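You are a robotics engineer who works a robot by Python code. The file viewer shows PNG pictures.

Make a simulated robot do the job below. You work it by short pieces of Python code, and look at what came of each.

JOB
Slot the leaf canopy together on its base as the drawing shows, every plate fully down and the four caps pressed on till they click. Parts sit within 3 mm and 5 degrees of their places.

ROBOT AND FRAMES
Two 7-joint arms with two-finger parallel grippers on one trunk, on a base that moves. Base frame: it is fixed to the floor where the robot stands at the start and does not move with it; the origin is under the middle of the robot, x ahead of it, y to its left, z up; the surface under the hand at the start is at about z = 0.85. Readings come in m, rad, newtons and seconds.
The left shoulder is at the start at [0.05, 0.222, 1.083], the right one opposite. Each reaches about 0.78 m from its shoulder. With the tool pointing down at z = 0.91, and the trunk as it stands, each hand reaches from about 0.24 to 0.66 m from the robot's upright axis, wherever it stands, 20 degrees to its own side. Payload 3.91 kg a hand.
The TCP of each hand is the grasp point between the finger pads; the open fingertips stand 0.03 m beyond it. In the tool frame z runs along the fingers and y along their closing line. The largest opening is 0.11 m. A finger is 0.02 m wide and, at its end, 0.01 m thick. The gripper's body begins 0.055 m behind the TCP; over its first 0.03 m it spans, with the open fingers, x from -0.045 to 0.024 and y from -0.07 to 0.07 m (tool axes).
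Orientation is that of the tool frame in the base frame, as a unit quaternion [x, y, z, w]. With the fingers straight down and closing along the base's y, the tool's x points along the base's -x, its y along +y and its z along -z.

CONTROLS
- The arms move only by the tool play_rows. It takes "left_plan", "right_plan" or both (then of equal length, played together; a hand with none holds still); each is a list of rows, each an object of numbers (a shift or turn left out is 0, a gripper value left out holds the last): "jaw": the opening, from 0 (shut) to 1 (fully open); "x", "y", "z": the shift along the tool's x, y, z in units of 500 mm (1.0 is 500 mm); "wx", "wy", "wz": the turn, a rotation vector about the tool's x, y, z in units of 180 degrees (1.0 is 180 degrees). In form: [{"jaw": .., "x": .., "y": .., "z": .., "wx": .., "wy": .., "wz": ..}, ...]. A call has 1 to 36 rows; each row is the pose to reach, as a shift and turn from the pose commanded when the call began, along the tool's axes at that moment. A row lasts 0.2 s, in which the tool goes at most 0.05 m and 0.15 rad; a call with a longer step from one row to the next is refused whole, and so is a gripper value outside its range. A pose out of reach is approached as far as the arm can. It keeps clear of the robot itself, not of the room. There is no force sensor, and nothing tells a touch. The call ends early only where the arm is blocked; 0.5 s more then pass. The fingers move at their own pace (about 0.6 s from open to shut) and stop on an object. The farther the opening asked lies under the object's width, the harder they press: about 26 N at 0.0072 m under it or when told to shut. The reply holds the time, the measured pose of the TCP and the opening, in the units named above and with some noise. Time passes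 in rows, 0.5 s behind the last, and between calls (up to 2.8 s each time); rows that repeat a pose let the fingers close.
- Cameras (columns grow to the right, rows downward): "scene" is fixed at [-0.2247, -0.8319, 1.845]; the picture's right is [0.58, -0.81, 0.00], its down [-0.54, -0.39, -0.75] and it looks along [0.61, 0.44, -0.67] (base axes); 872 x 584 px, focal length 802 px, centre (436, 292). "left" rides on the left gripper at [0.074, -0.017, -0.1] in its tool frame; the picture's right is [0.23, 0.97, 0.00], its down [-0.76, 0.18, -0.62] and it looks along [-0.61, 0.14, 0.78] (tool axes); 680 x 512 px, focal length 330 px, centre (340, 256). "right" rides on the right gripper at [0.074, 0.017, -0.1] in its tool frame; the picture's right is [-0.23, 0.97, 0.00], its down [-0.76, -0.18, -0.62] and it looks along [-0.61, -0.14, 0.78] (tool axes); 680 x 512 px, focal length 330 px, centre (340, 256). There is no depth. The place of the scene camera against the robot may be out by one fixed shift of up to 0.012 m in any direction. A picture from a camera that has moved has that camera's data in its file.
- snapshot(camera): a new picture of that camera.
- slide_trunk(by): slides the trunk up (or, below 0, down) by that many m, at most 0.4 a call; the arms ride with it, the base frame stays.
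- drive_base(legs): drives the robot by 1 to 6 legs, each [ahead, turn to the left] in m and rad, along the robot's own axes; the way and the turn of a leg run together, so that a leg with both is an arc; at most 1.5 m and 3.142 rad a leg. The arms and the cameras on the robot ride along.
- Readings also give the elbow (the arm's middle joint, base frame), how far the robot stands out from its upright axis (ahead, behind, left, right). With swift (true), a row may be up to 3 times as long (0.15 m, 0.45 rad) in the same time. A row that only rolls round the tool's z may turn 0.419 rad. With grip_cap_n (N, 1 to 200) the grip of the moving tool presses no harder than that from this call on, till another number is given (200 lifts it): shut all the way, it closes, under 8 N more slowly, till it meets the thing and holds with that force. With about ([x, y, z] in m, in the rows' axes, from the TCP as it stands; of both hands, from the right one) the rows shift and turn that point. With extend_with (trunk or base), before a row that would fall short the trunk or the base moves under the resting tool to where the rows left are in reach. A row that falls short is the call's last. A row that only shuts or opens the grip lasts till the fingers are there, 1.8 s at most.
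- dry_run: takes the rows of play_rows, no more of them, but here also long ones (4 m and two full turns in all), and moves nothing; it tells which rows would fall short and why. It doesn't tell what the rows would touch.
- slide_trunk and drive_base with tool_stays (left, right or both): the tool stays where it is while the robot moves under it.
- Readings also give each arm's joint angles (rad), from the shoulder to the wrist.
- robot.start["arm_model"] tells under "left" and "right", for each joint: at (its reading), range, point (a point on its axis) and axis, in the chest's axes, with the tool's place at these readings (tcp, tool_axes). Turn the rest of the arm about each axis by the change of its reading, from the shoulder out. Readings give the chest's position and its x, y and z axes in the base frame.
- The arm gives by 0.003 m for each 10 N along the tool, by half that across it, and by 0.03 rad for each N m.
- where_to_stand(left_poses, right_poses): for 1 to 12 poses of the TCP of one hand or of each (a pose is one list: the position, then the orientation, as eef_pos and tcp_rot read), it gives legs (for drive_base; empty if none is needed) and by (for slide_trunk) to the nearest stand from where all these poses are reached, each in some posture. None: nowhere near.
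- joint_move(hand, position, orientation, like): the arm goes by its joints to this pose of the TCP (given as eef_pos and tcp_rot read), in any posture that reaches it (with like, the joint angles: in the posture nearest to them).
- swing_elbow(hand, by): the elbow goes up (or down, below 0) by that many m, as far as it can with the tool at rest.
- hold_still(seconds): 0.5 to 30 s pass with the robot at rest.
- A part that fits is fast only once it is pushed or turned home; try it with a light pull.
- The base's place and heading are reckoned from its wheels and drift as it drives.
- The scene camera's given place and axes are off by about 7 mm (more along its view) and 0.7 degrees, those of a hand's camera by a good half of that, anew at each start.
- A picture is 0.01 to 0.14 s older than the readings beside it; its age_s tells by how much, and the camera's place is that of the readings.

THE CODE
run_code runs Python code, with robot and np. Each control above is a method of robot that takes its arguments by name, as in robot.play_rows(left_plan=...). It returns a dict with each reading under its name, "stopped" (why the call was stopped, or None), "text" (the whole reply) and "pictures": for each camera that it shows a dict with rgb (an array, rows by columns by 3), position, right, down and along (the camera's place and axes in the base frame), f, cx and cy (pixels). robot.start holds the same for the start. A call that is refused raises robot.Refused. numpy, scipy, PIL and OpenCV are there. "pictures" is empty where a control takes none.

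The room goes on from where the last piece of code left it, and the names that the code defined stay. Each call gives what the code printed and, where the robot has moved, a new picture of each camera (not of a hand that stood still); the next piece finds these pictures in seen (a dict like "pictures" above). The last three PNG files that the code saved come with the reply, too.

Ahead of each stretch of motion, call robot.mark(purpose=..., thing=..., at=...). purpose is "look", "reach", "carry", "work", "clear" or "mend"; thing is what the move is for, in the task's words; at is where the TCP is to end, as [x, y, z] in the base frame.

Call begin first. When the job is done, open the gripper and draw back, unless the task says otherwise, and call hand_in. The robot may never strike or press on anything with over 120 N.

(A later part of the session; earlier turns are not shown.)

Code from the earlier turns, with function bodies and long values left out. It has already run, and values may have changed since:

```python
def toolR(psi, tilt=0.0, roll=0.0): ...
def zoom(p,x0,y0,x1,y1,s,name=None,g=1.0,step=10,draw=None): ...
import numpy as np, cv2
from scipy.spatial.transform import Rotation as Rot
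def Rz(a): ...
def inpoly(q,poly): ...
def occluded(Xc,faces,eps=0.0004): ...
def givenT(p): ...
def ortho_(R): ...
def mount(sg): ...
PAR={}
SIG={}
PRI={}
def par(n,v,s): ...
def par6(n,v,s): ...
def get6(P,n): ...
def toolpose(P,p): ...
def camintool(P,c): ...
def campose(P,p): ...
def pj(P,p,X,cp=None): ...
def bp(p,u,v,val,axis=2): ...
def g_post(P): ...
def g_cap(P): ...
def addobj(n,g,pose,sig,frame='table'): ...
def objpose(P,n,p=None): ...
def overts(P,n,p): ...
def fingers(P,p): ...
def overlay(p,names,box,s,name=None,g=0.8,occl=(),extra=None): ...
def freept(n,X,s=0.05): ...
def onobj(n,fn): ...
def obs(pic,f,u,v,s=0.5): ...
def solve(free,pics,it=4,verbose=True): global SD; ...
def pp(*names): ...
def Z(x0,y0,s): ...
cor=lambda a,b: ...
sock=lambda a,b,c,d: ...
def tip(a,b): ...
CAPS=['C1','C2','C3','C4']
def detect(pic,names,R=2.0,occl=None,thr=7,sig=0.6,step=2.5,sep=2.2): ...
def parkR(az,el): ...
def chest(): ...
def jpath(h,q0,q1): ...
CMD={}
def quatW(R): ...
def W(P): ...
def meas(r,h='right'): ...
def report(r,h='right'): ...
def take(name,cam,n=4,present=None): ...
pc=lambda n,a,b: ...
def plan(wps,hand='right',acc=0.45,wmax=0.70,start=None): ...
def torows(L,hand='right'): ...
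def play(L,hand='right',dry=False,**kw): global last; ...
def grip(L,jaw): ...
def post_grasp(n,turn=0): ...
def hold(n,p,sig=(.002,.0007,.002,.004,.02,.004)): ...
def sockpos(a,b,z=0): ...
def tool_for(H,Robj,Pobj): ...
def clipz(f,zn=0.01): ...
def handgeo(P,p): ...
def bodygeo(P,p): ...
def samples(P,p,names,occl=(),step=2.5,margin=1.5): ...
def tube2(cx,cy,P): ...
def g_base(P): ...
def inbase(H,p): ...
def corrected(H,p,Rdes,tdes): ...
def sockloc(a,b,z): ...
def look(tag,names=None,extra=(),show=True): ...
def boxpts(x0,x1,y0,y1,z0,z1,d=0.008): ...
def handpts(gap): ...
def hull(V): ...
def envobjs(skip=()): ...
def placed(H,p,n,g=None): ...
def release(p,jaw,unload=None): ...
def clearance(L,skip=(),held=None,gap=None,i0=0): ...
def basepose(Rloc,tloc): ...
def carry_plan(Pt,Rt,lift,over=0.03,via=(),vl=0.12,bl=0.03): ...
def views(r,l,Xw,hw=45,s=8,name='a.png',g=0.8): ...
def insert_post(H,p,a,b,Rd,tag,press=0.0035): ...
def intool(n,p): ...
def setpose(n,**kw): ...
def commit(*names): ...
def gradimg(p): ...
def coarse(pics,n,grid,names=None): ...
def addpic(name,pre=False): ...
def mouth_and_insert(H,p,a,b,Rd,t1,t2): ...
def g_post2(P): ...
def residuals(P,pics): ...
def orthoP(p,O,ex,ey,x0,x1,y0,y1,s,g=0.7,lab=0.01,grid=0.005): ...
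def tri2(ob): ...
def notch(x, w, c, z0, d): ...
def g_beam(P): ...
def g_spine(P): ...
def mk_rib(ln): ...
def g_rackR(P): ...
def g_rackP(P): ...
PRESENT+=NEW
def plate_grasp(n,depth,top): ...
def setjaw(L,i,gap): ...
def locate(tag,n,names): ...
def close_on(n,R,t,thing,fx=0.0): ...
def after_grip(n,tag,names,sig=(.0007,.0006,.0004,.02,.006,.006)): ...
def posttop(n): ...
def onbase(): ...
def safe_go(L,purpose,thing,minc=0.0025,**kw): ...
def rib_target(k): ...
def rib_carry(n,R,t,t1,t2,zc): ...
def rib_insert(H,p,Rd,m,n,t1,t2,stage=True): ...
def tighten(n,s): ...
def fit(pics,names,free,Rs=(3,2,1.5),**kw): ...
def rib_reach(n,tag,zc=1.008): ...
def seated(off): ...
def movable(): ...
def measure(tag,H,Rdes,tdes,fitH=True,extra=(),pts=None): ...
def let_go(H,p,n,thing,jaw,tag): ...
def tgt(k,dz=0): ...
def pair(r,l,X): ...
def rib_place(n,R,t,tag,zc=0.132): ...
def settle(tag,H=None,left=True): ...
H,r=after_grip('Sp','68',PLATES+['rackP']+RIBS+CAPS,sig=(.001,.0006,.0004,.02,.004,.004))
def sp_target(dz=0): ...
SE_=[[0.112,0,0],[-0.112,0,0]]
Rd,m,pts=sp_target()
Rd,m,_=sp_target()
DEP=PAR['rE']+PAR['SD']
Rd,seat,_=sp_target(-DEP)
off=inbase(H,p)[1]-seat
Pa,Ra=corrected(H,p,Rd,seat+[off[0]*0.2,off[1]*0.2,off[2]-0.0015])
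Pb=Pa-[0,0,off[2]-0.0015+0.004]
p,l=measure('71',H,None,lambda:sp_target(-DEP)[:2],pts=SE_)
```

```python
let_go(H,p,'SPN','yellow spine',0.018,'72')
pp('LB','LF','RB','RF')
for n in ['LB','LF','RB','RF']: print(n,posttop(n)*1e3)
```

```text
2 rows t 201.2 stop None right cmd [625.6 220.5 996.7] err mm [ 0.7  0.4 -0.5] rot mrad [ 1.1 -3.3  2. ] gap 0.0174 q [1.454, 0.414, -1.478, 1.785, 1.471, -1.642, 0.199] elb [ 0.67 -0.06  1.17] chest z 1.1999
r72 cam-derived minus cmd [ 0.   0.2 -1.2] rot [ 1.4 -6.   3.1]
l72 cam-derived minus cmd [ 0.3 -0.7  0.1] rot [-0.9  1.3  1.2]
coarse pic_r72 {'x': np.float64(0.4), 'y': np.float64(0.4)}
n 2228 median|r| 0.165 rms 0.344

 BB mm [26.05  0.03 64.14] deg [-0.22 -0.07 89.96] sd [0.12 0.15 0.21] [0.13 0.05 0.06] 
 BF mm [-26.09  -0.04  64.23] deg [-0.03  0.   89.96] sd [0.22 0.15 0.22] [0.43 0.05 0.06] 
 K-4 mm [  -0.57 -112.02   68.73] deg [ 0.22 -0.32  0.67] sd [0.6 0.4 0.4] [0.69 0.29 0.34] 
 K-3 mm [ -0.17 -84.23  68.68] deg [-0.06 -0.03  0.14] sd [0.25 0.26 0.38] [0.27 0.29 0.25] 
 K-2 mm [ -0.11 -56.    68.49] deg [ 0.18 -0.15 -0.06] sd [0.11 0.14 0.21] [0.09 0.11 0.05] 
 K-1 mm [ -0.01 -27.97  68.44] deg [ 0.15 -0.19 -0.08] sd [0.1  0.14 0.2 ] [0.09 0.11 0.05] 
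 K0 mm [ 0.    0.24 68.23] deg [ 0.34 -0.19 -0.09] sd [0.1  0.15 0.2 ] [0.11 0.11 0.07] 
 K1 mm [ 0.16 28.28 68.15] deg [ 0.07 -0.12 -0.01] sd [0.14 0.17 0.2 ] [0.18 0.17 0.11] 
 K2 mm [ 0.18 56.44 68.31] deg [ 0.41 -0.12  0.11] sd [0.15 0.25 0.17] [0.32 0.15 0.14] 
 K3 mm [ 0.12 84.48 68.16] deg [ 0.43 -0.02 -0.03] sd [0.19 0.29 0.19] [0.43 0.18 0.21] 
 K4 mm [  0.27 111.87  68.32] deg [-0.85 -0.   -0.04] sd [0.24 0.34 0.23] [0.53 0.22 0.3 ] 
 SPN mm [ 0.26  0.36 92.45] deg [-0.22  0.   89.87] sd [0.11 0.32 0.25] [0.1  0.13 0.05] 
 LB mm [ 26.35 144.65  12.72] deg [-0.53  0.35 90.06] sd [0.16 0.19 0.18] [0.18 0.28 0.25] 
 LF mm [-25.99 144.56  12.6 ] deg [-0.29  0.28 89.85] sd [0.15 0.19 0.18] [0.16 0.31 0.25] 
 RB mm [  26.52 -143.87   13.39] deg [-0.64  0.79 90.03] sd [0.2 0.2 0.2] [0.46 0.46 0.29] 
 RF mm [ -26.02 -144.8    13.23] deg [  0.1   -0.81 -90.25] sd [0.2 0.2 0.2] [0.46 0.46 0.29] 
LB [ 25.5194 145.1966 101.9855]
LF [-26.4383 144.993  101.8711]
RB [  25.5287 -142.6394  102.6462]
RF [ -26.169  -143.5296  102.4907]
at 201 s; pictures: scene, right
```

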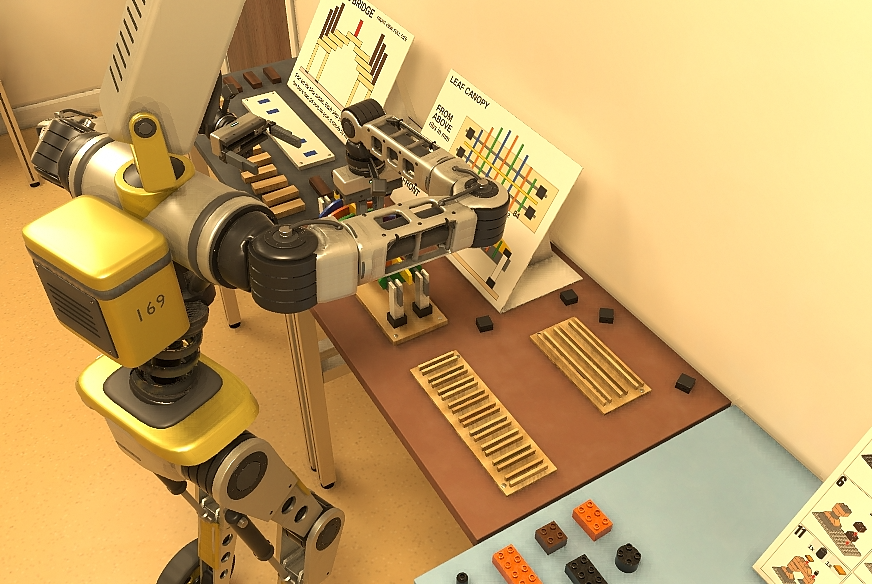

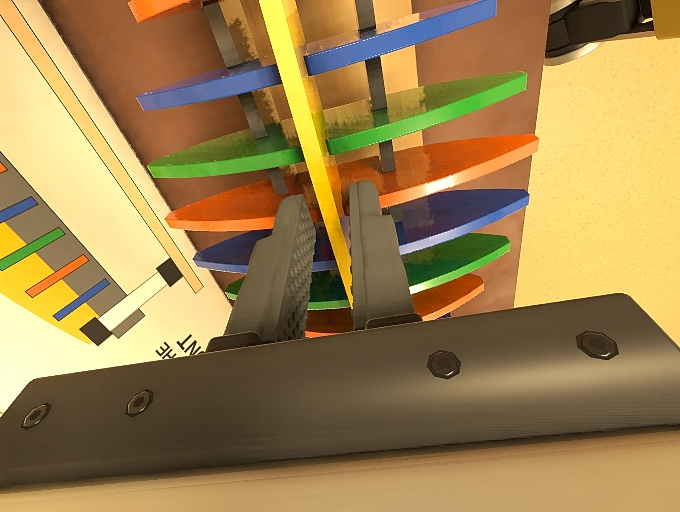

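```python
for n,sx,sy in(('RB',1,-1),('RF',-1,-1)):
    setpose(n,x=sx*PAR['sU'],y=sy*PAR['sV'],z=0.0126,a=0,b=0); print(n,[SIG[n+'.'+k] for k in 'xyzabc'])
def cap_pose(C,psi,tilt):
    """tool pose for a cap whose bottom centre is C"""
    R=toolR(psi,tilt); s=0.010*np.sin(np.radians(tilt)); h=0.003+0.009*np.sin(np.radians(tilt))
    tip=np.asarray(C)+[s*np.cos(np.radians(psi)),s*np.sin(np.radians(psi)),h]
    return tip-R[:,2]*PAR['fZ'],R
def static_clear(P,R,gap,skip=()):
    E=envobjs(skip); res={}
    for k,X in handpts(gap).items():
        Xw=X@R.T+P
        for n,eq in E.items():
            d=(Xw@eq[:,:3].T+eq[:,3]).max(1).min()
            if d<0.02: res[k+'-'+n]=round(d*1e3,1)
    return dict(sorted(res.items(),key=lambda t:t[1]))
for n in CAPS:
    C=objpose(PAR,n)[1]; yaw=np.degrees(PAR[n+'.c'])
    for psi in(yaw-90,yaw,yaw+90):
        for tilt in(0,10,15,20,25,30):
            c=static_clear(*cap_pose(C,psi,tilt),0.036,skip=(n,'table'))
            if not c or min(c.values())>0: print(n,round(psi),tilt,c)
            if not c or min(c.values())>12: break
for n in['RF','RB','LF','LB']:
    pt=posttop(n); Rb,C=basepose(np.eye(3),[pt[0],pt[1],0.0948])
    for tilt in(0,15,22,30): print(n,tilt,static_clear(*cap_pose(C,0.41,tilt),0.029,skip=(n,)))
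print([ (j['range']) for j in robot.start['arm_model']['right']['joints']] if 'joints' in robot.start['arm_model']['right'] else robot.start['arm_model']['right'].keys())
```

```text
RB [0.0002, 0.0002, 0.0002, 0.008, 0.008, 0.005]
RF [0.0002, 0.0002, 0.0002, 0.008, 0.008, 0.005]
C1 -102 0 {'fing-easel': np.float64(10.4), 'body-easel': np.float64(19.3)}
C1 -102 10 {'fing-easel': np.float64(11.5), 'body-easel': np.float64(15.0), 'body-RB': np.float64(18.3)}
C1 -102 15 {'fing-easel': np.float64(12.2), 'body-easel': np.float64(12.5), 'cam-easel': np.float64(15.1), 'body-RB': np.float64(18.2)}
C1 -12 0 {'cam-RB': np.float64(10.9), 'cam-SPN': np.float64(12.8), 'cam-BB': np.float64(18.3)}
C1 -12 10 {'cam-SPN': np.float64(2.3), 'cam-RB': np.float64(3.4), 'cam-BB': np.float64(4.8), 'cam-RF': np.float64(14.2), 'cam-BF': np.float64(16.6)}
C1 78 0 {'fing-easel': np.float64(10.4), 'body-easel': np.float64(18.9)}
C1 78 10 {'fing-easel': np.float64(10.3)}
C1 78 15 {'fing-easel': np.float64(11.0)}
C1 78 20 {'fing-easel': np.float64(11.7)}
C1 78 25 {'fing-easel': np.float64(12.2)}
C2 80 15 {'body-easel': np.float64(3.8), 'body-wall': np.float64(9.1), 'fing-easel': np.float64(15.3)}
C2 80 20 {'body-wall': np.float64(10.3), 'body-easel': np.float64(11.1), 'fing-easel': np.float64(14.8)}
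C2 80 25 {'body-wall': np.float64(11.4), 'fing-easel': np.float64(14.3), 'body-easel': np.float64(18.5)}
C2 80 30 {'body-wall': np.float64(12.6), 'fing-easel': np.float64(13.9)}
C3 52 25 {'body-wall': np.float64(0.2), 'fing-wall': np.float64(14.0), 'fing-rackP': np.float64(19.6)}
C3 52 30 {'body-wall': np.float64(4.4), 'fing-wall': np.float64(13.8), 'fing-rackP': np.float64(19.3)}
C4 24 15 {'body-wall': np.float64(3.2), 'fing-wall': np.float64(13.7)}
C4 24 20 {'body-wall': np.float64(9.9), 'fing-wall': np.float64(13.2)}
C4 24 25 {'fing-wall': np.float64(12.8), 'body-wall': np.float64(16.8)}
RF 0 {'fing-K-4': np.float64(1.9), 'fing-BF': np.float64(2.8), 'fing-SPN': np.float64(12.9)}
RF 15 {'fing-K-4': np.float64(1.9), 'fing-BF': np.float64(3.6), 'fing-SPN': np.float64(10.7)}
RF 22 {'fing-K-4': np.float64(2.0), 'fing-BF': np.float64(2.5), 'fing-SPN': np.float64(9.9)}
RF 30 {'fing-K-4': np.float64(2.0), 'fing-BF': np.float64(2.4), 'fing-SPN': np.float64(9.2)}
RB 0 {'fing-K-4': np.float64(2.5), 'fing-BB': np.float64(3.1), 'fing-SPN': np.float64(13.1)}
RB 15 {'fing-K-4': np.float64(2.5), 'fing-BB': np.float64(3.7), 'fing-SPN': np.float64(8.7)}
RB 22 {'fing-K-4': np.float64(2.5), 'fing-BB': np.float64(2.7), 'fing-SPN': np.float64(7.3)}
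RB 30 {'fing-K-4': np.float64(2.5), 'fing-BB': np.float64(2.6), 'fing-SPN': np.float64(5.3)}
LF 0 {'fing-K4': np.float64(2.5), 'fing-BF': np.float64(2.9), 'fing-SPN': np.float64(13.8)}
LF 15 {'fing-K4': np.float64(2.5), 'fing-BF': np.float64(3.7), 'fing-SPN': np.float64(11.6)}
LF 22 {'fing-K4': np.float64(2.4), 'fing-BF': np.float64(2.8), 'fing-SPN': np.float64(10.8)}
LF 30 {'fing-BF': np.float64(2.4), 'fing-K4': np.float64(2.4), 'fing-SPN': np.float64(10.1)}
LB 0 {'fing-K4': np.float64(2.6), 'fing-BB': np.float64(2.7), 'fing-SPN': np.float64(11.9)}
LB 15 {'fing-K4': np.float64(2.6), 'fing-BB': np.float64(3.6), 'fing-SPN': np.float64(8.0)}
LB 22 {'fing-K4': np.float64(2.6), 'fing-BB': np.float64(2.9), 'fing-SPN': np.float64(6.4)}
LB 30 {'fing-BB': np.float64(2.3), 'fing-K4': np.float64(2.4), 'fing-SPN': np.float64(4.9)}
dict_keys(['at', 'range', 'point', 'axis', 'slides', 'tcp', 'tool_axes'])
at 201 s; pictures: none, as the robot has not moved
```

```python
for n in('RB','RF'): tighten(n,(.0003,.0003,.0002,.008,.008,.005))
def cap_locate(tag,n):
    r=take('r'+tag,'right'); g=np.arange(-0.004,0.00401,0.0005)
    oth=[x for x in PRESENT if x in ['base','rackP','rackR']+CAPS and x!=n]
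    tighten(n,(.003,.003,.0001,.001,.001,.05))
    coarse(['r'+tag],n,dict(x=g,y=g,c=np.radians([-3,-1.5,0,1.5,3])))
    fit(['r'+tag],[n],[n],Rs=(2.5,1.8),step=1.5)
    fit(['r'+tag],[n]+oth,['pic_r'+tag,n],Rs=(2.0,1.5),step=1.5)
    R,t=intool(n,r); print('in hand',(t*1e3).round(2),np.degrees(Rot.from_matrix(R).as_rotvec()).round(2),'true-cmd',((toolpose(PAR,r)[1]-r['cmd'][1])*1e3).round(2)); pp(n,'pic_r'+tag)
    overlay(r,PRESENT,(220,100,460,300),5,'b.png'); return r
def regauge(n,psi):
    """turn the cap's model by quarter turns so that its x lies along the hand's heading"""
    c=PAR[n+'.c']; c+=np.round((np.radians(psi)-c)/(np.pi/2))*np.pi/2; setpose(n,c=c); return np.degrees(c)
psi=regauge('C1',78); TILT={'C1':0,'C2':22,'C3':32,'C4':22}
Pg,Rg=cap_pose(objpose(PAR,'C1')[1],psi,0); P0=CMD['right'][1]
L=plan([dict(P=P0+[0,0,0.034],v=0.10,b=0.018),dict(P=[Pg[0]-0.012,Pg[1]+0.004,1.012],R=Rg,b=0.05),dict(P=Pg+[0,0,0.035],b=0.02),dict(P=Pg,v=0.06)])
L=setjaw(L,3,0.035)
safe_go(L,'reach','cap',i0=1,minc=0.002)
r=cap_locate('73','C1')
```

```text
clear: fing-table 2@14, fing-C1 5@13, fing-SPN 5@2, fing-K0 6@1, fing-easel 10@14, fing-K-1 12@1, fing-K1 18@1, body-easel 19@14, body-BB 21@12, fing-base 25@14
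14 rows; dry: every row is in reach
14 rows t 204.4 stop None right cmd [735.    0.4 883.2] err mm [ 2.7 -0.3 -1.6] rot mrad [-1.3 -1.5 -0.4] gap 0.0347 q [1.171, 1.047, -1.501, 1.775, 1.316, -1.342, -0.194] elb [ 0.61 -0.25  1.14] chest z 1.2051
r73 cam-derived minus cmd [ 0.3  0.9 -0.2] rot [-0.1  0.1  3.2]
coarse C1 {'x': np.float64(-0.5), 'y': np.float64(0.5), 'c': np.float64(0.0)}
n 158 median|r| 0.37 rms 0.599
n 1245 median|r| 0.466 rms 1.0
in hand [ -0.28   1.88 -32.06] [ 0.36 -0.22 -0.11] true-cmd [ 1.26  0.25 -0.81]

 C1 mm [734.56   0.61  -0.11] deg [-0.01  0.05 77.39] sd [0.07 0.06 0.09] [0.06 0.06 0.22] 
 pic_r73 mm [-0.22 -0.09  0.07] deg [-0.34 -0.31 -0.19] sd [0.02 0.04 0.02] [0.03 0.02 0.01]
at 204 s; pictures: scene, right, b.png
```

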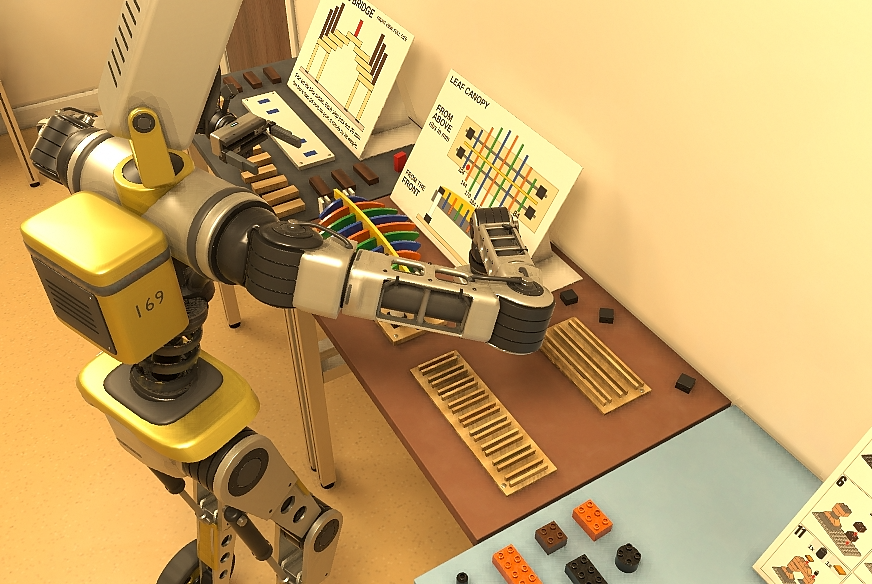

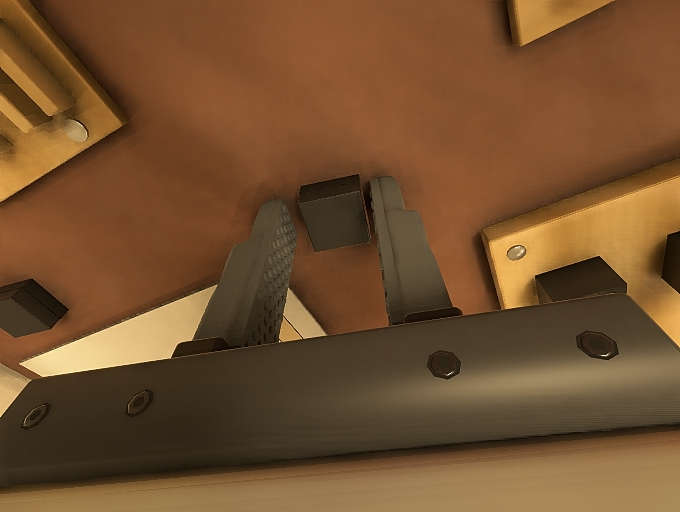

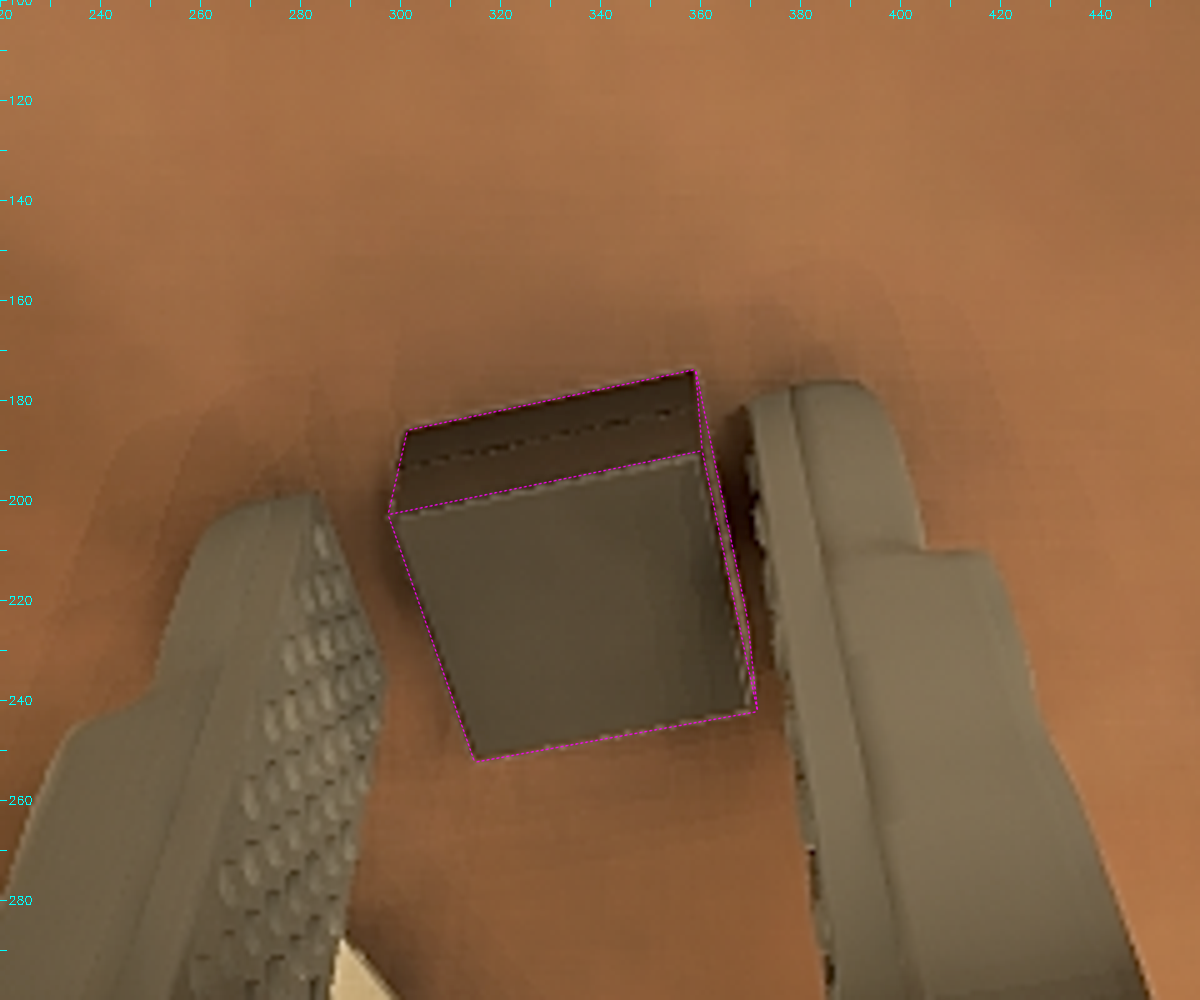

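```python
def cap_close(n,r,tilt,tag):
    commit(n); R0_,P0=CMD['right']; Pd,Rd_=cap_pose(objpose(PAR,n)[1],np.degrees(PAR[n+'.c']),tilt)
    Rt,tt=toolpose(PAR,r); d=Pd+[0,0,0.0003]+Rd_[:,1]*0.0004-tt; print('shift',(d*1e3).round(2))
    Pn=P0+d; robot.mark(purpose='reach',thing='cap',at=W(Pn))
    play([(Pn,R0_,None),(Pn,R0_,0.0)] if np.linalg.norm(d)>0.0007 else [(P0,R0_,0.0)])
    p=take('r'+tag,'right'); PRESENT.remove(n); p['present']=list(PRESENT)
    H=hold(n,p,sig=(.001,.0008,.0005,.01,.006,.01)); PRESENT.append(H); p['present']=list(PRESENT)
    oth=[x for x in PRESENT if x in ['base','rackP','rackR']+CAPS]; g=np.arange(-0.002,0.00201,0.0004)
    try:
        coarse(['r'+tag],'pic_r'+tag,dict(x=g,y=g),names=oth); fit(['r'+tag],oth,['pic_r'+tag],Rs=(2.5,1.8),step=2)
    except Exception as e: print('no pic fit',e)
    hold(n,p,sig=(.001,.0008,.0005,.01,.006,.01)); pp(H)
    coarse(['r'+tag],H,dict(x=g,y=g)); fit(['r'+tag],[H],[H],Rs=(2,1.5),step=1.2); commit(H); pp(H)
    overlay(p,PRESENT,(250,130,430,280),6,'b.png'); return H,p
H,p=cap_close('C1',r,0,'74')
```

```text
shift [-2.12  0.02  1.  ]
2 rows t 205.1 stop None right cmd [732.9   0.5 884.2] err mm [ 1.8 -0.1  0.1] rot mrad [-1.3 -1.5 -0.4] gap 0.0237 q [1.171, 1.051, -1.499, 1.787, 1.314, -1.346, -0.185] elb [ 0.61 -0.25  1.14] chest z 1.2051
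r74 cam-derived minus cmd [ 1.   1.1 -0. ] rot [ 0.4 -1.1  0.7]
coarse pic_r74 {'x': np.float64(0.0), 'y': np.float64(-1.2)}
n 942 median|r| 0.396 rms 0.653

 hC1 mm [  0.85  -0.11 -33.51] deg [ 0.16  0.13 -0.16] sd [0. 0. 0.] [0. 0. 0.] 
coarse hC1 {'x': np.float64(-0.8), 'y': np.float64(0.0)}
n 1095 median|r| 0.351 rms 0.619

 hC1 mm [  0.21  -0.39 -33.71] deg [-0.32  0.51  0.4 ] sd [0.13 0.14 0.23] [0.45 0.18 0.29]
at 205 s; pictures: scene, right, b.png
```

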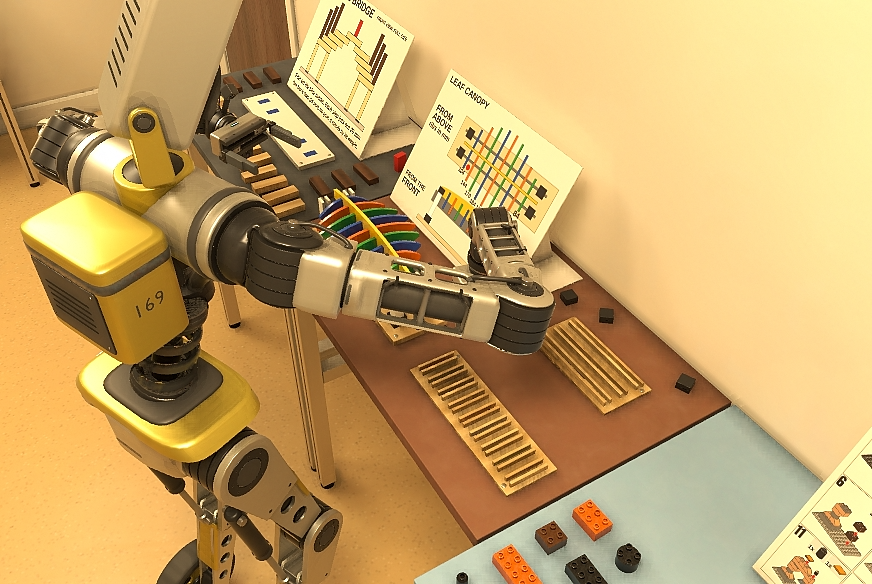

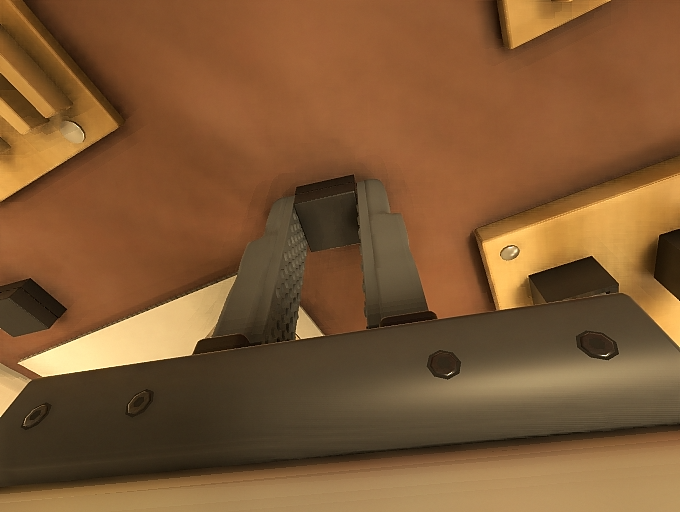

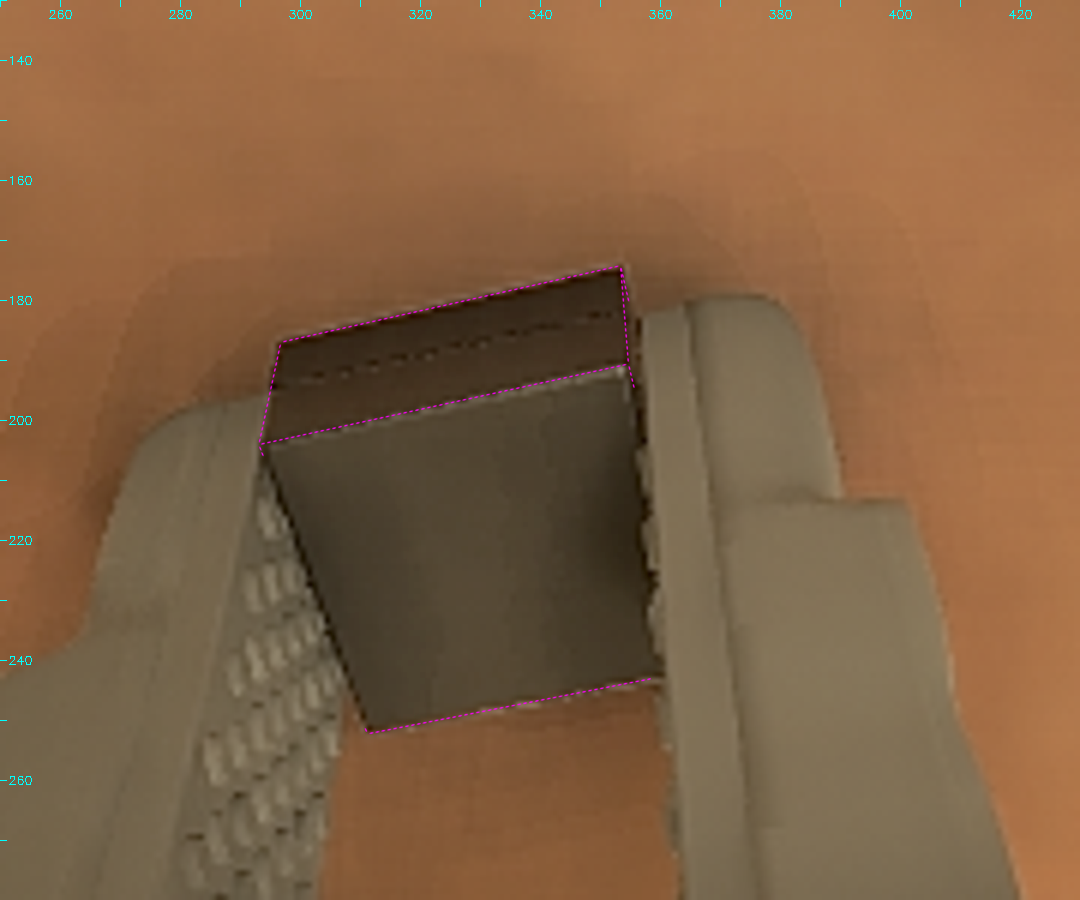

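```python
def cap_t(post,dz=0):
    c=PAR[post+'.c']; c-=np.round(c/(np.pi/2))*np.pi/2
    return Rz(c),posttop(post)+[0,0,dz]
Rd,m=cap_t('RF'); Pt,Rt=tool_for(H,*basepose(Rd,m+[0,0,0.004])); P0=CMD['right'][1]; print(Pt)
L=plan([dict(P=P0+[0,0,0.06],v=0.14,b=0.03),dict(P=[P0[0]-0.04,P0[1]+0.005,Pt[2]+0.035],b=0.04,R=toolR(45)),dict(P=Pt+[0,0,0.03],R=Rt,b=0.02),dict(P=Pt,v=0.05)])
safe_go(L,'carry','cap',held=H,i0=2,minc=0.002)
p,l=measure('75',H,None,lambda:cap_t('RF')); commit(H); pp('RF','RB'); print(posttop('RF')*1e3,posttop('RB')*1e3)
pair(p,l,basepose(Rd,m)[1])
```

```text
[0.5999 0.0789 0.99  ]
clear: part-RF 4@16, fing-K-4 4@16, fing-RF 8@16, part-SPN 10@14, part-BF 11@16, fing-SPN 12@14, fing-BF 15@16, part-K-4 17@15, body-BB 20@2, part-table 20@2, fing-table 24@2
16 rows; dry: every row is in reach
16 rows t 208.8 stop None right cmd [599.9  78.9 990. ] err mm [ 0.5  1.1 -1.2] rot mrad [ 0.4 -0.1  2.1] gap 0.0237 q [1.368, 0.904, -1.433, 2.276, 1.452, -1.63, 1.772] elb [ 0.64 -0.21  1.16] chest z 1.2001
r75 cam-derived minus cmd [-0.7  0.7 -1. ] rot [1.3 2.  1.6]
l75 cam-derived minus cmd [ 0.3 -0.6 -0. ] rot [-0.8  1.3  1.4]
coarse pic_r75 {'x': np.float64(1.2), 'y': np.float64(0.4)}
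n 2029 median|r| 0.204 rms 0.377
OFFSET mm [0.52 0.63 3.6 ] deg [-0.18  0.16 -0.02] true-cmd [ 0.45  0.78 -0.32]

 hC1 mm [  0.28  -0.39 -33.8 ] deg [-0.56  0.62  0.36] sd [0.17 0.17 0.3 ] [0.49 0.22 0.35] 
 pic_r75 mm [ 0.55 -0.14  0.77] deg [-0.02 -0.06 -0.04] sd [0.12 0.13 0.16] [0.05 0.05 0.02] 
 BB mm [26.2  -0.2  64.14] deg [-0.27 -0.05 89.99] sd [0.3  0.16 0.25] [0.48 0.05 0.07] 
 BF mm [-25.84  -0.21  64.15] deg [-0.42 -0.01 89.96] sd [0.1  0.13 0.2 ] [0.15 0.05 0.04] 

 RF mm [ -26.08 -144.47   12.6 ] deg [  0.04  -0.08 -90.22] sd [0.26 0.18 0.2 ] [0.3  0.18 0.28] 
 RB mm [  26.03 -144.44   12.54] deg [-0.16  0.18 90.02] sd [0.27 0.28 0.19] [0.21 0.21 0.28] 
[ -26.1443 -144.3355  101.8685] [  25.7871 -144.161   101.8082]
at 209 s; pictures: scene, right, a.png
```

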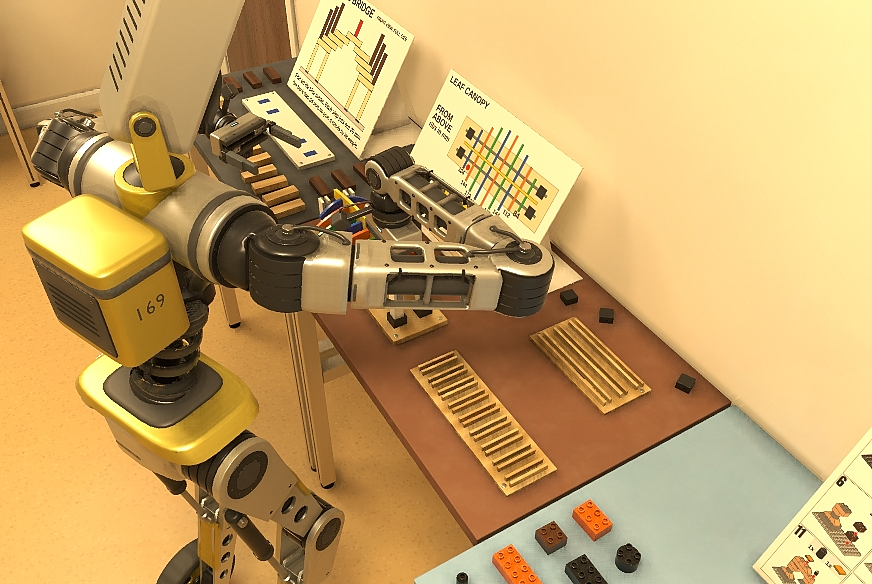

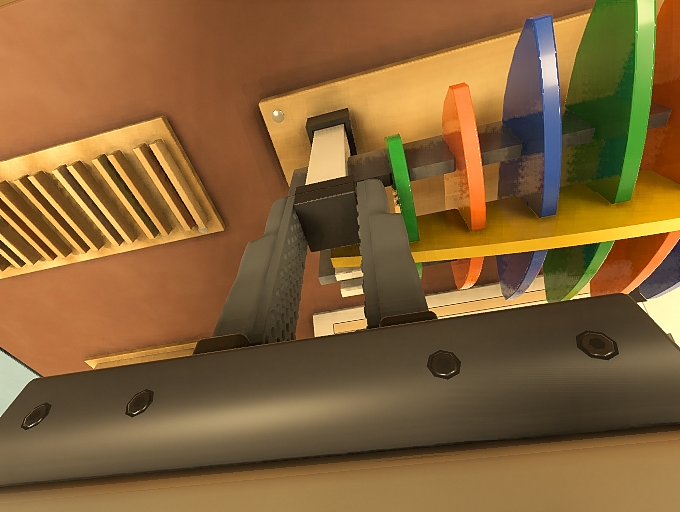

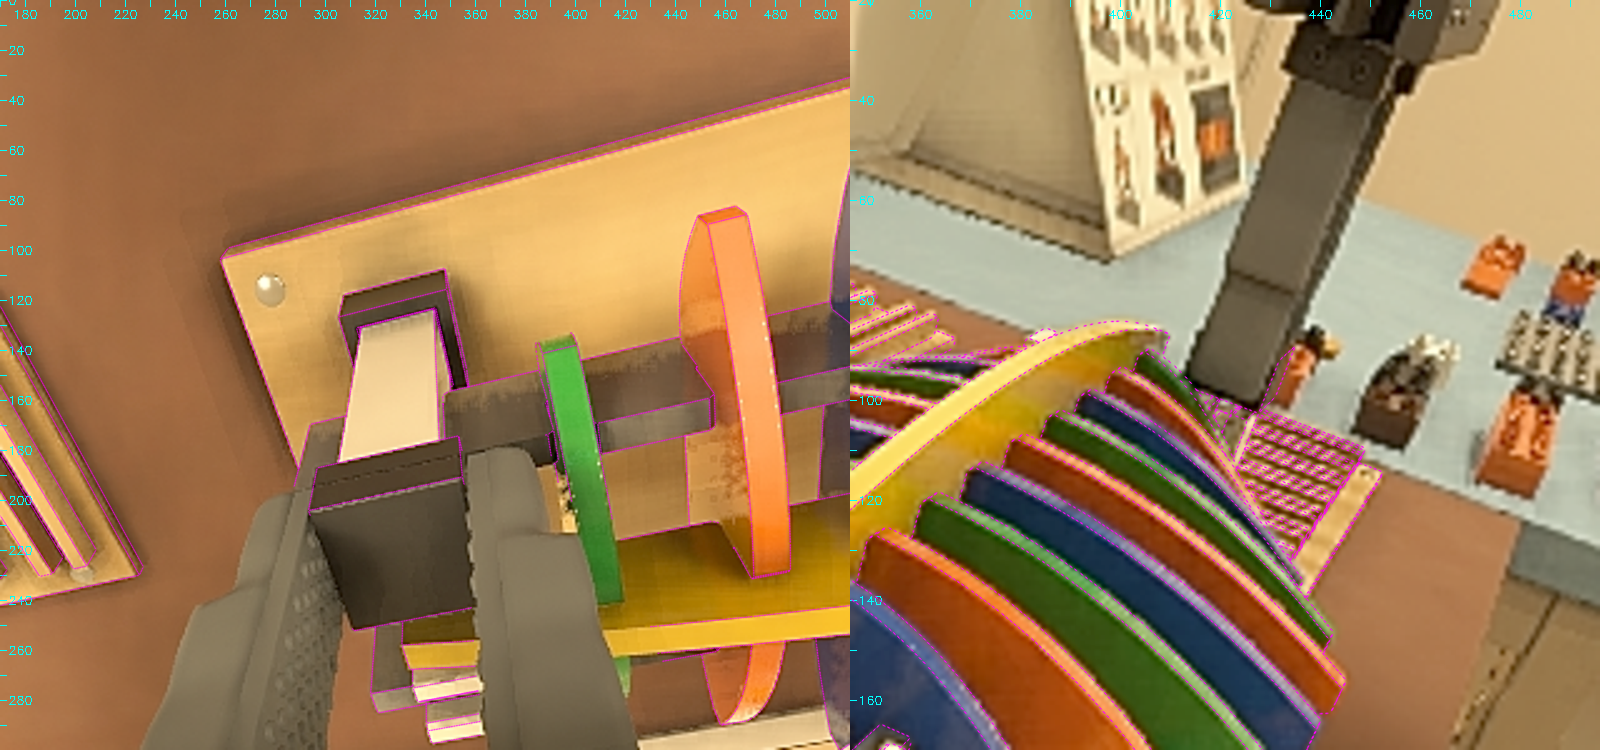

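```python
Rd,m=cap_t('RF'); Pa,Ra=corrected(H,p,Rd,m+[0,0,0.001])
robot.mark(purpose='carry',thing='cap',at=W(Pa-[0,0,0.008]))
play(plan([dict(P=Pa,R=Ra,v=0.010),dict(P=Pa-[0,0,0.0045],v=0.012)]))
p,l=measure('76',H,None,lambda:cap_t('RF')); pp('RF'); print(posttop('RF')*1e3)
pair(p,l,basepose(Rd,m)[1])
```

```text
4 rows t 210.1 stop None right cmd [599.3  78.2 982.9] err mm [0.7 0.5 0.2] rot mrad [-0.5  1.2  1.8] gap 0.0237 q [1.353, 0.909, -1.442, 2.281, 1.429, -1.618, 1.772] elb [ 0.64 -0.21  1.16] chest z 1.2
r76 cam-derived minus cmd [ 0.4  0.8 -0.3] rot [1.3 2.7 2.9]
l76 cam-derived minus cmd [ 0.5 -0.6 -0.2] rot [-1.   1.6  1.5]
coarse pic_r76 {'x': np.float64(0.0), 'y': np.float64(-0.4)}
n 2015 median|r| 0.208 rms 0.367
OFFSET mm [-0.15 -0.18 -3.17] deg [-0.2   0.09 -0.08] true-cmd [ 0.48  0.23 -0.05]

 hC1 mm [  0.25  -0.43 -33.73] deg [-0.76  0.63  0.28] sd [0.18 0.17 0.32] [0.49 0.22 0.34] 
 pic_r76 mm [-0.09 -0.42 -0.02] deg [-0.02 -0.03 -0.09] sd [0.12 0.13 0.16] [0.05 0.05 0.02] 
 BB mm [26.2  -0.25 64.1 ] deg [-0.27 -0.05 89.96] sd [0.29 0.15 0.24] [0.47 0.05 0.07] 
 BF mm [-25.86  -0.12  64.06] deg [-0.48 -0.03 89.91] sd [0.11 0.13 0.21] [0.16 0.05 0.04] 

 RF mm [ -26.04 -144.5    12.6 ] deg [  0.     0.15 -90.2 ] sd [0.26 0.19 0.2 ] [0.34 0.22 0.28] 
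[ -26.0443 -144.739   101.8683]
at 210 s; pictures: scene, right, a.png
```

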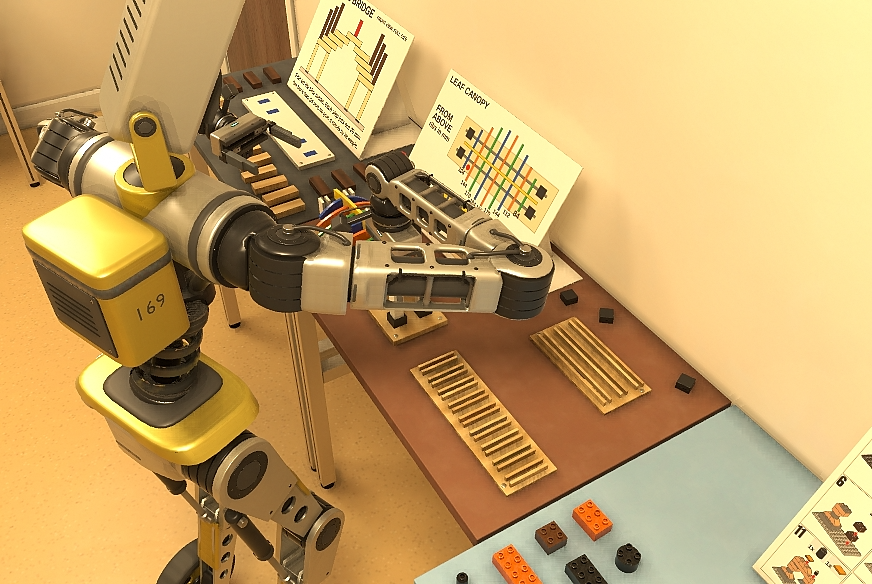

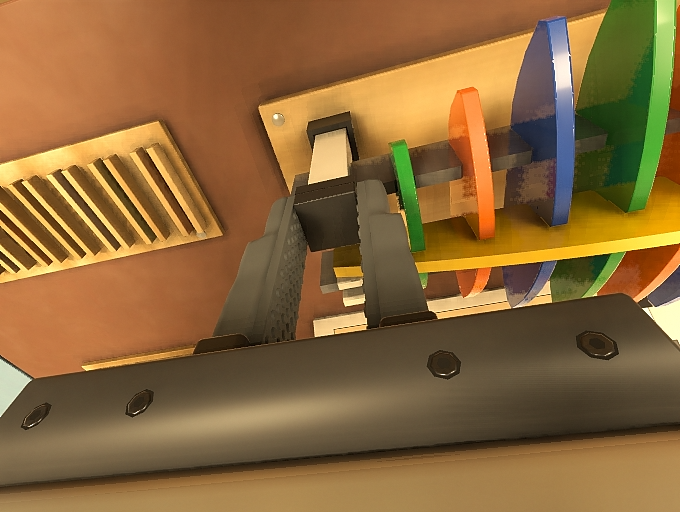

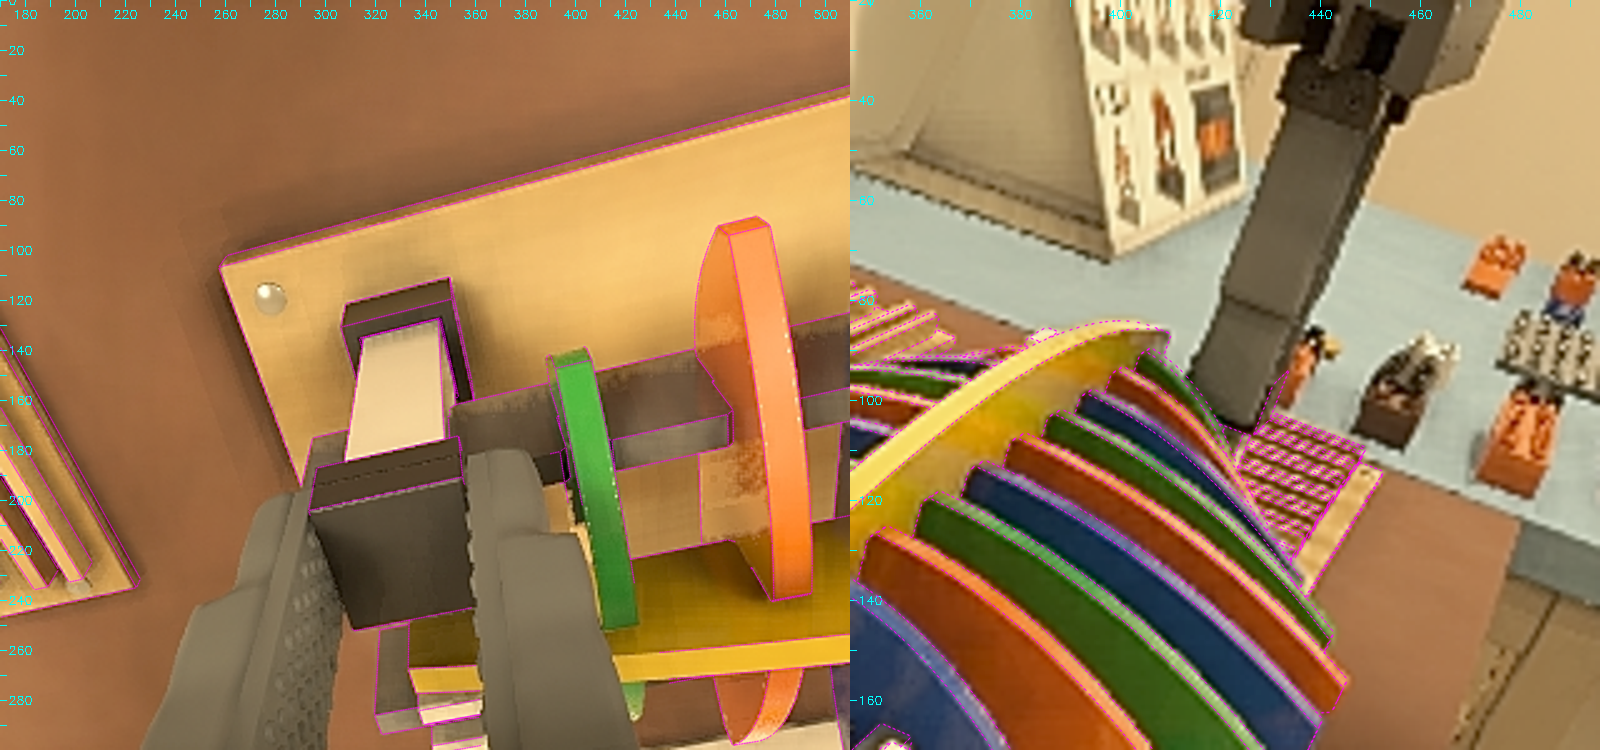

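```python
R_,P_=CMD['right']; Pb=P_-[0,0,0.0038+0.0075]
robot.mark(purpose='work',thing='cap',at=W(P_-[0,0,0.0038]))
play(plan([dict(P=Pb,v=0.014)]))
p,l=measure('77',H,None,lambda:cap_t('RF')); pp('RF'); print(posttop('RF')*1e3, inbase(H,p)[1]*1e3)
pair(p,l,basepose(Rd,m)[1])
```

```text
5 rows t 211.5 stop None right cmd [599.3  78.2 971.6] err mm [-0.   0.9  7.2] rot mrad [1.5 1.6 1.8] gap 0.0238 q [1.347, 0.911, -1.466, 2.274, 1.41, -1.595, 1.765] elb [ 0.64 -0.21  1.16] chest z 1.2036
r77 cam-derived minus cmd [0.6 0.  7.6] rot [1.8 2.3 3. ]
l77 cam-derived minus cmd [-1.2  0.2 -0.9] rot [-1.   1.   0.4]
coarse pic_r77 {'x': np.float64(0.4), 'y': np.float64(0.0)}
n 1977 median|r| 0.205 rms 0.342
OFFSET mm [-0.43  0.05 -7.07] deg [-0.16  0.17 -0.11] true-cmd [0.45 0.46 7.33]

 hC1 mm [  0.25  -0.43 -33.72] deg [-0.78  0.71  0.27] sd [0.17 0.17 0.3 ] [0.49 0.22 0.34] 
 pic_r77 mm [ 0.14  0.01 -0.1 ] deg [ 0.    0.   -0.09] sd [0.12 0.12 0.16] [0.05 0.05 0.02] 
 BB mm [26.4  -0.26 64.05] deg [-0.5  -0.04 89.96] sd [0.27 0.15 0.24] [0.4  0.05 0.07] 
 BF mm [-25.72  -0.11  63.91] deg [-0.61 -0.04 89.94] sd [0.1  0.12 0.2 ] [0.15 0.05 0.04] 

 RF mm [ -25.95 -144.4    12.6 ] deg [ -0.1    0.2  -90.18] sd [0.26 0.19 0.2 ] [0.35 0.22 0.28] 
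[ -25.7975 -144.7136  101.8681] [ -26.2294 -144.6617   94.7968]
at 211 s; pictures: scene, right, a.png
```

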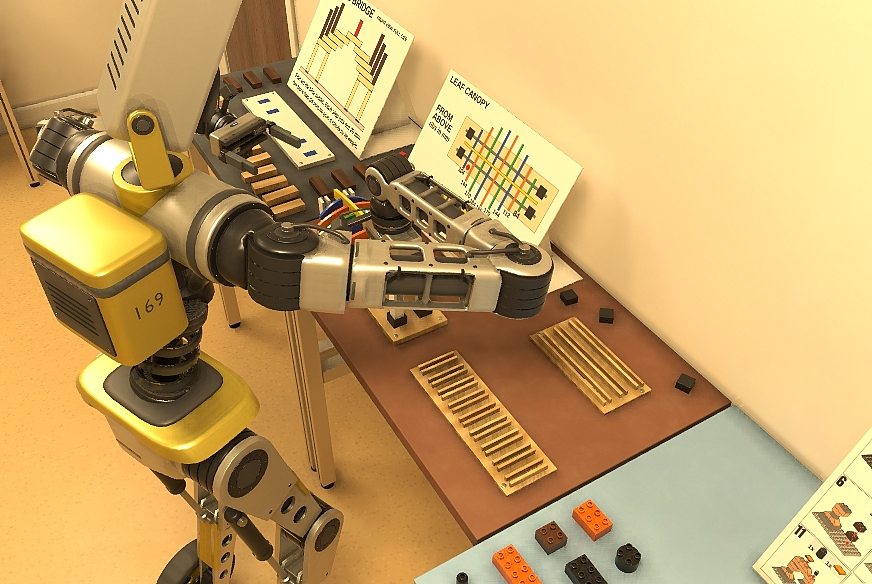

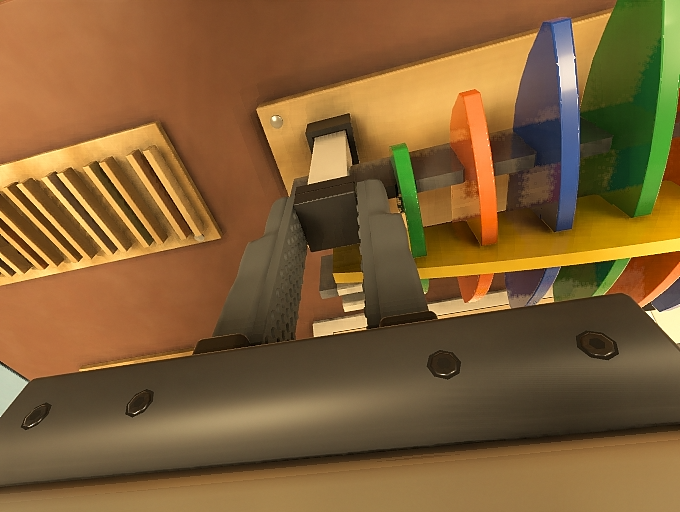

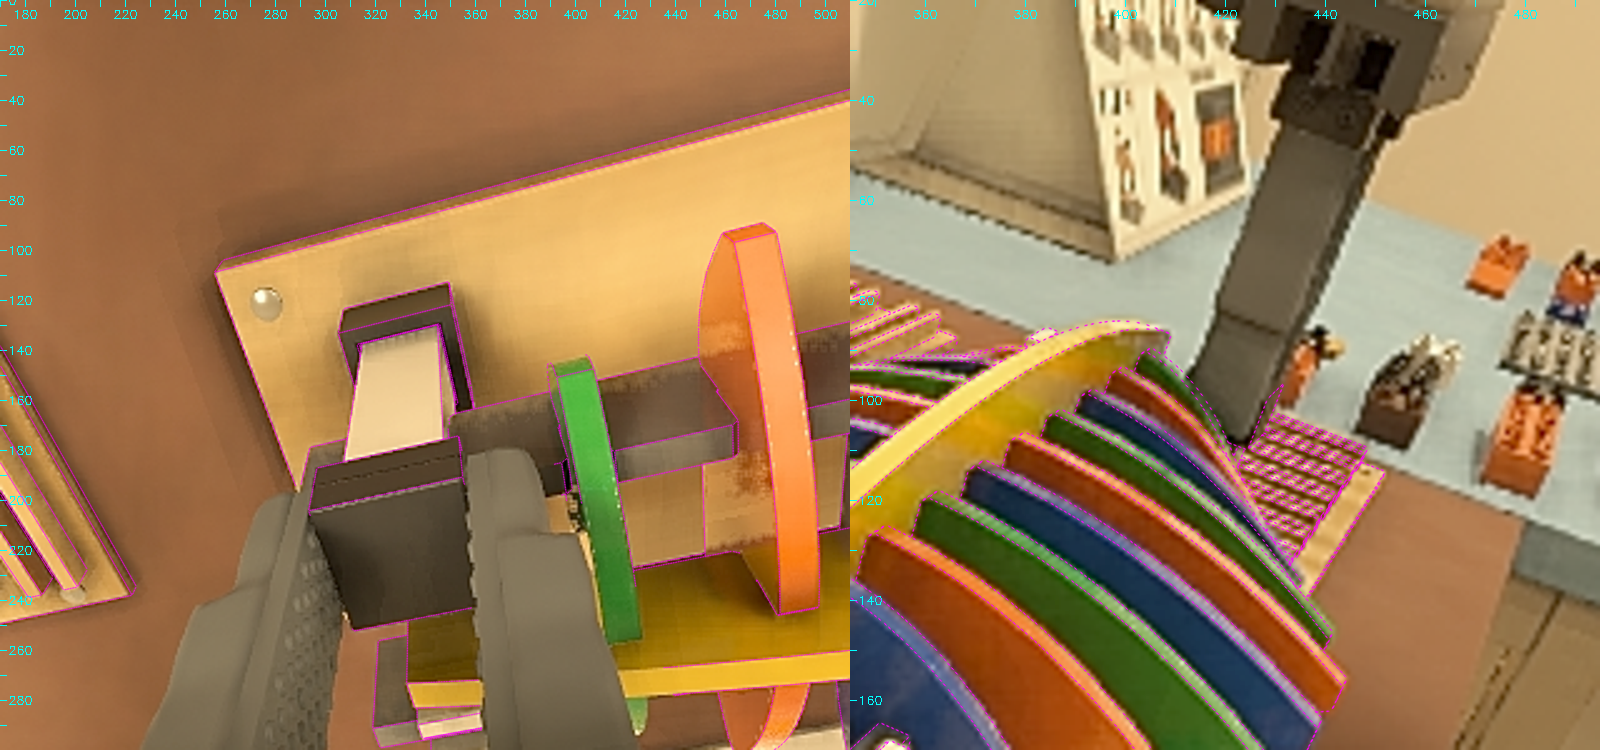

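```python
R_,P_=CMD['right']; Pseat=P_+[0,0,0.0073]; Pu=Pseat+[0,0,0.0022]
robot.mark(purpose='work',thing='cap',at=W(Pu))
play(plan([dict(P=Pu,v=0.02)]))
sv={k:(PAR[k],PRI[k],SIG[k]) for k in PAR if k.split('.')[0] in movable()}
for n in('RF','BF'): SIG[n+'.z']=0.002
SIG['BF.b']=0.01
p,l=measure('78',H,None,lambda:cap_t('RF')); pp('RF','K-4','K-3'); print(posttop('RF')*1e3, inbase(H,p)[1]*1e3)
pair(p,l,basepose(Rd,m)[1])
```

```text
3 rows t 212.5 stop None right cmd [599.3  78.2 981.1] err mm [-0.8  0.1 -1.5] rot mrad [-0.9  3.2  1.8] gap 0.0237 q [1.349, 0.913, -1.463, 2.283, 1.414, -1.6, 1.772] elb [ 0.63 -0.21  1.16] chest z 1.2028
r78 cam-derived minus cmd [ 0.5  0.2 -1.5] rot [0.9 0.8 1.6]
l78 cam-derived minus cmd [ 0.9 -0.1  0.2] rot [ 0.2  0.9 -0.6]
coarse pic_r78 {'x': np.float64(-0.4), 'y': np.float64(-0.4)}
n 1976 median|r| 0.21 rms 0.344
OFFSET mm [-0.72  0.24 -6.5 ] deg [-0.25  0.14 -0.17] true-cmd [-0.35 -0.14 -1.69]

 hC1 mm [  0.25  -0.44 -33.72] deg [-0.78  0.76  0.28] sd [0.17 0.17 0.29] [0.49 0.22 0.34] 
 pic_r78 mm [-0.2  -0.32 -0.18] deg [-0.03  0.   -0.06] sd [0.12 0.12 0.17] [0.05 0.05 0.02] 
 BB mm [26.32 -0.3  64.03] deg [-0.63 -0.04 89.96] sd [0.27 0.15 0.24] [0.4  0.05 0.07] 
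 BF mm [-25.9   -0.47  64.01] deg [-0.46  0.01 89.9 ] sd [0.11 0.12 0.27] [0.16 0.1  0.05] 

 RF mm [ -26.03 -144.55   12.52] deg [  0.14   0.65 -90.16] sd [0.26 0.18 2.  ] [0.34 0.21 0.28] 
 K-4 mm [  -0.18 -112.45   68.57] deg [ 0.07 -0.29 -0.04] sd [0.29 0.21 0.38] [0.27 0.27 0.23] 
 K-3 mm [ -0.01 -84.44  67.99] deg [-0.07 -0.08 -0.21] sd [0.17 0.12 0.24] [0.12 0.2  0.08] 
[ -26.2562 -145.562   101.7784] [ -26.9799 -145.3233   95.2754]
at 212 s; pictures: scene, a.png
```

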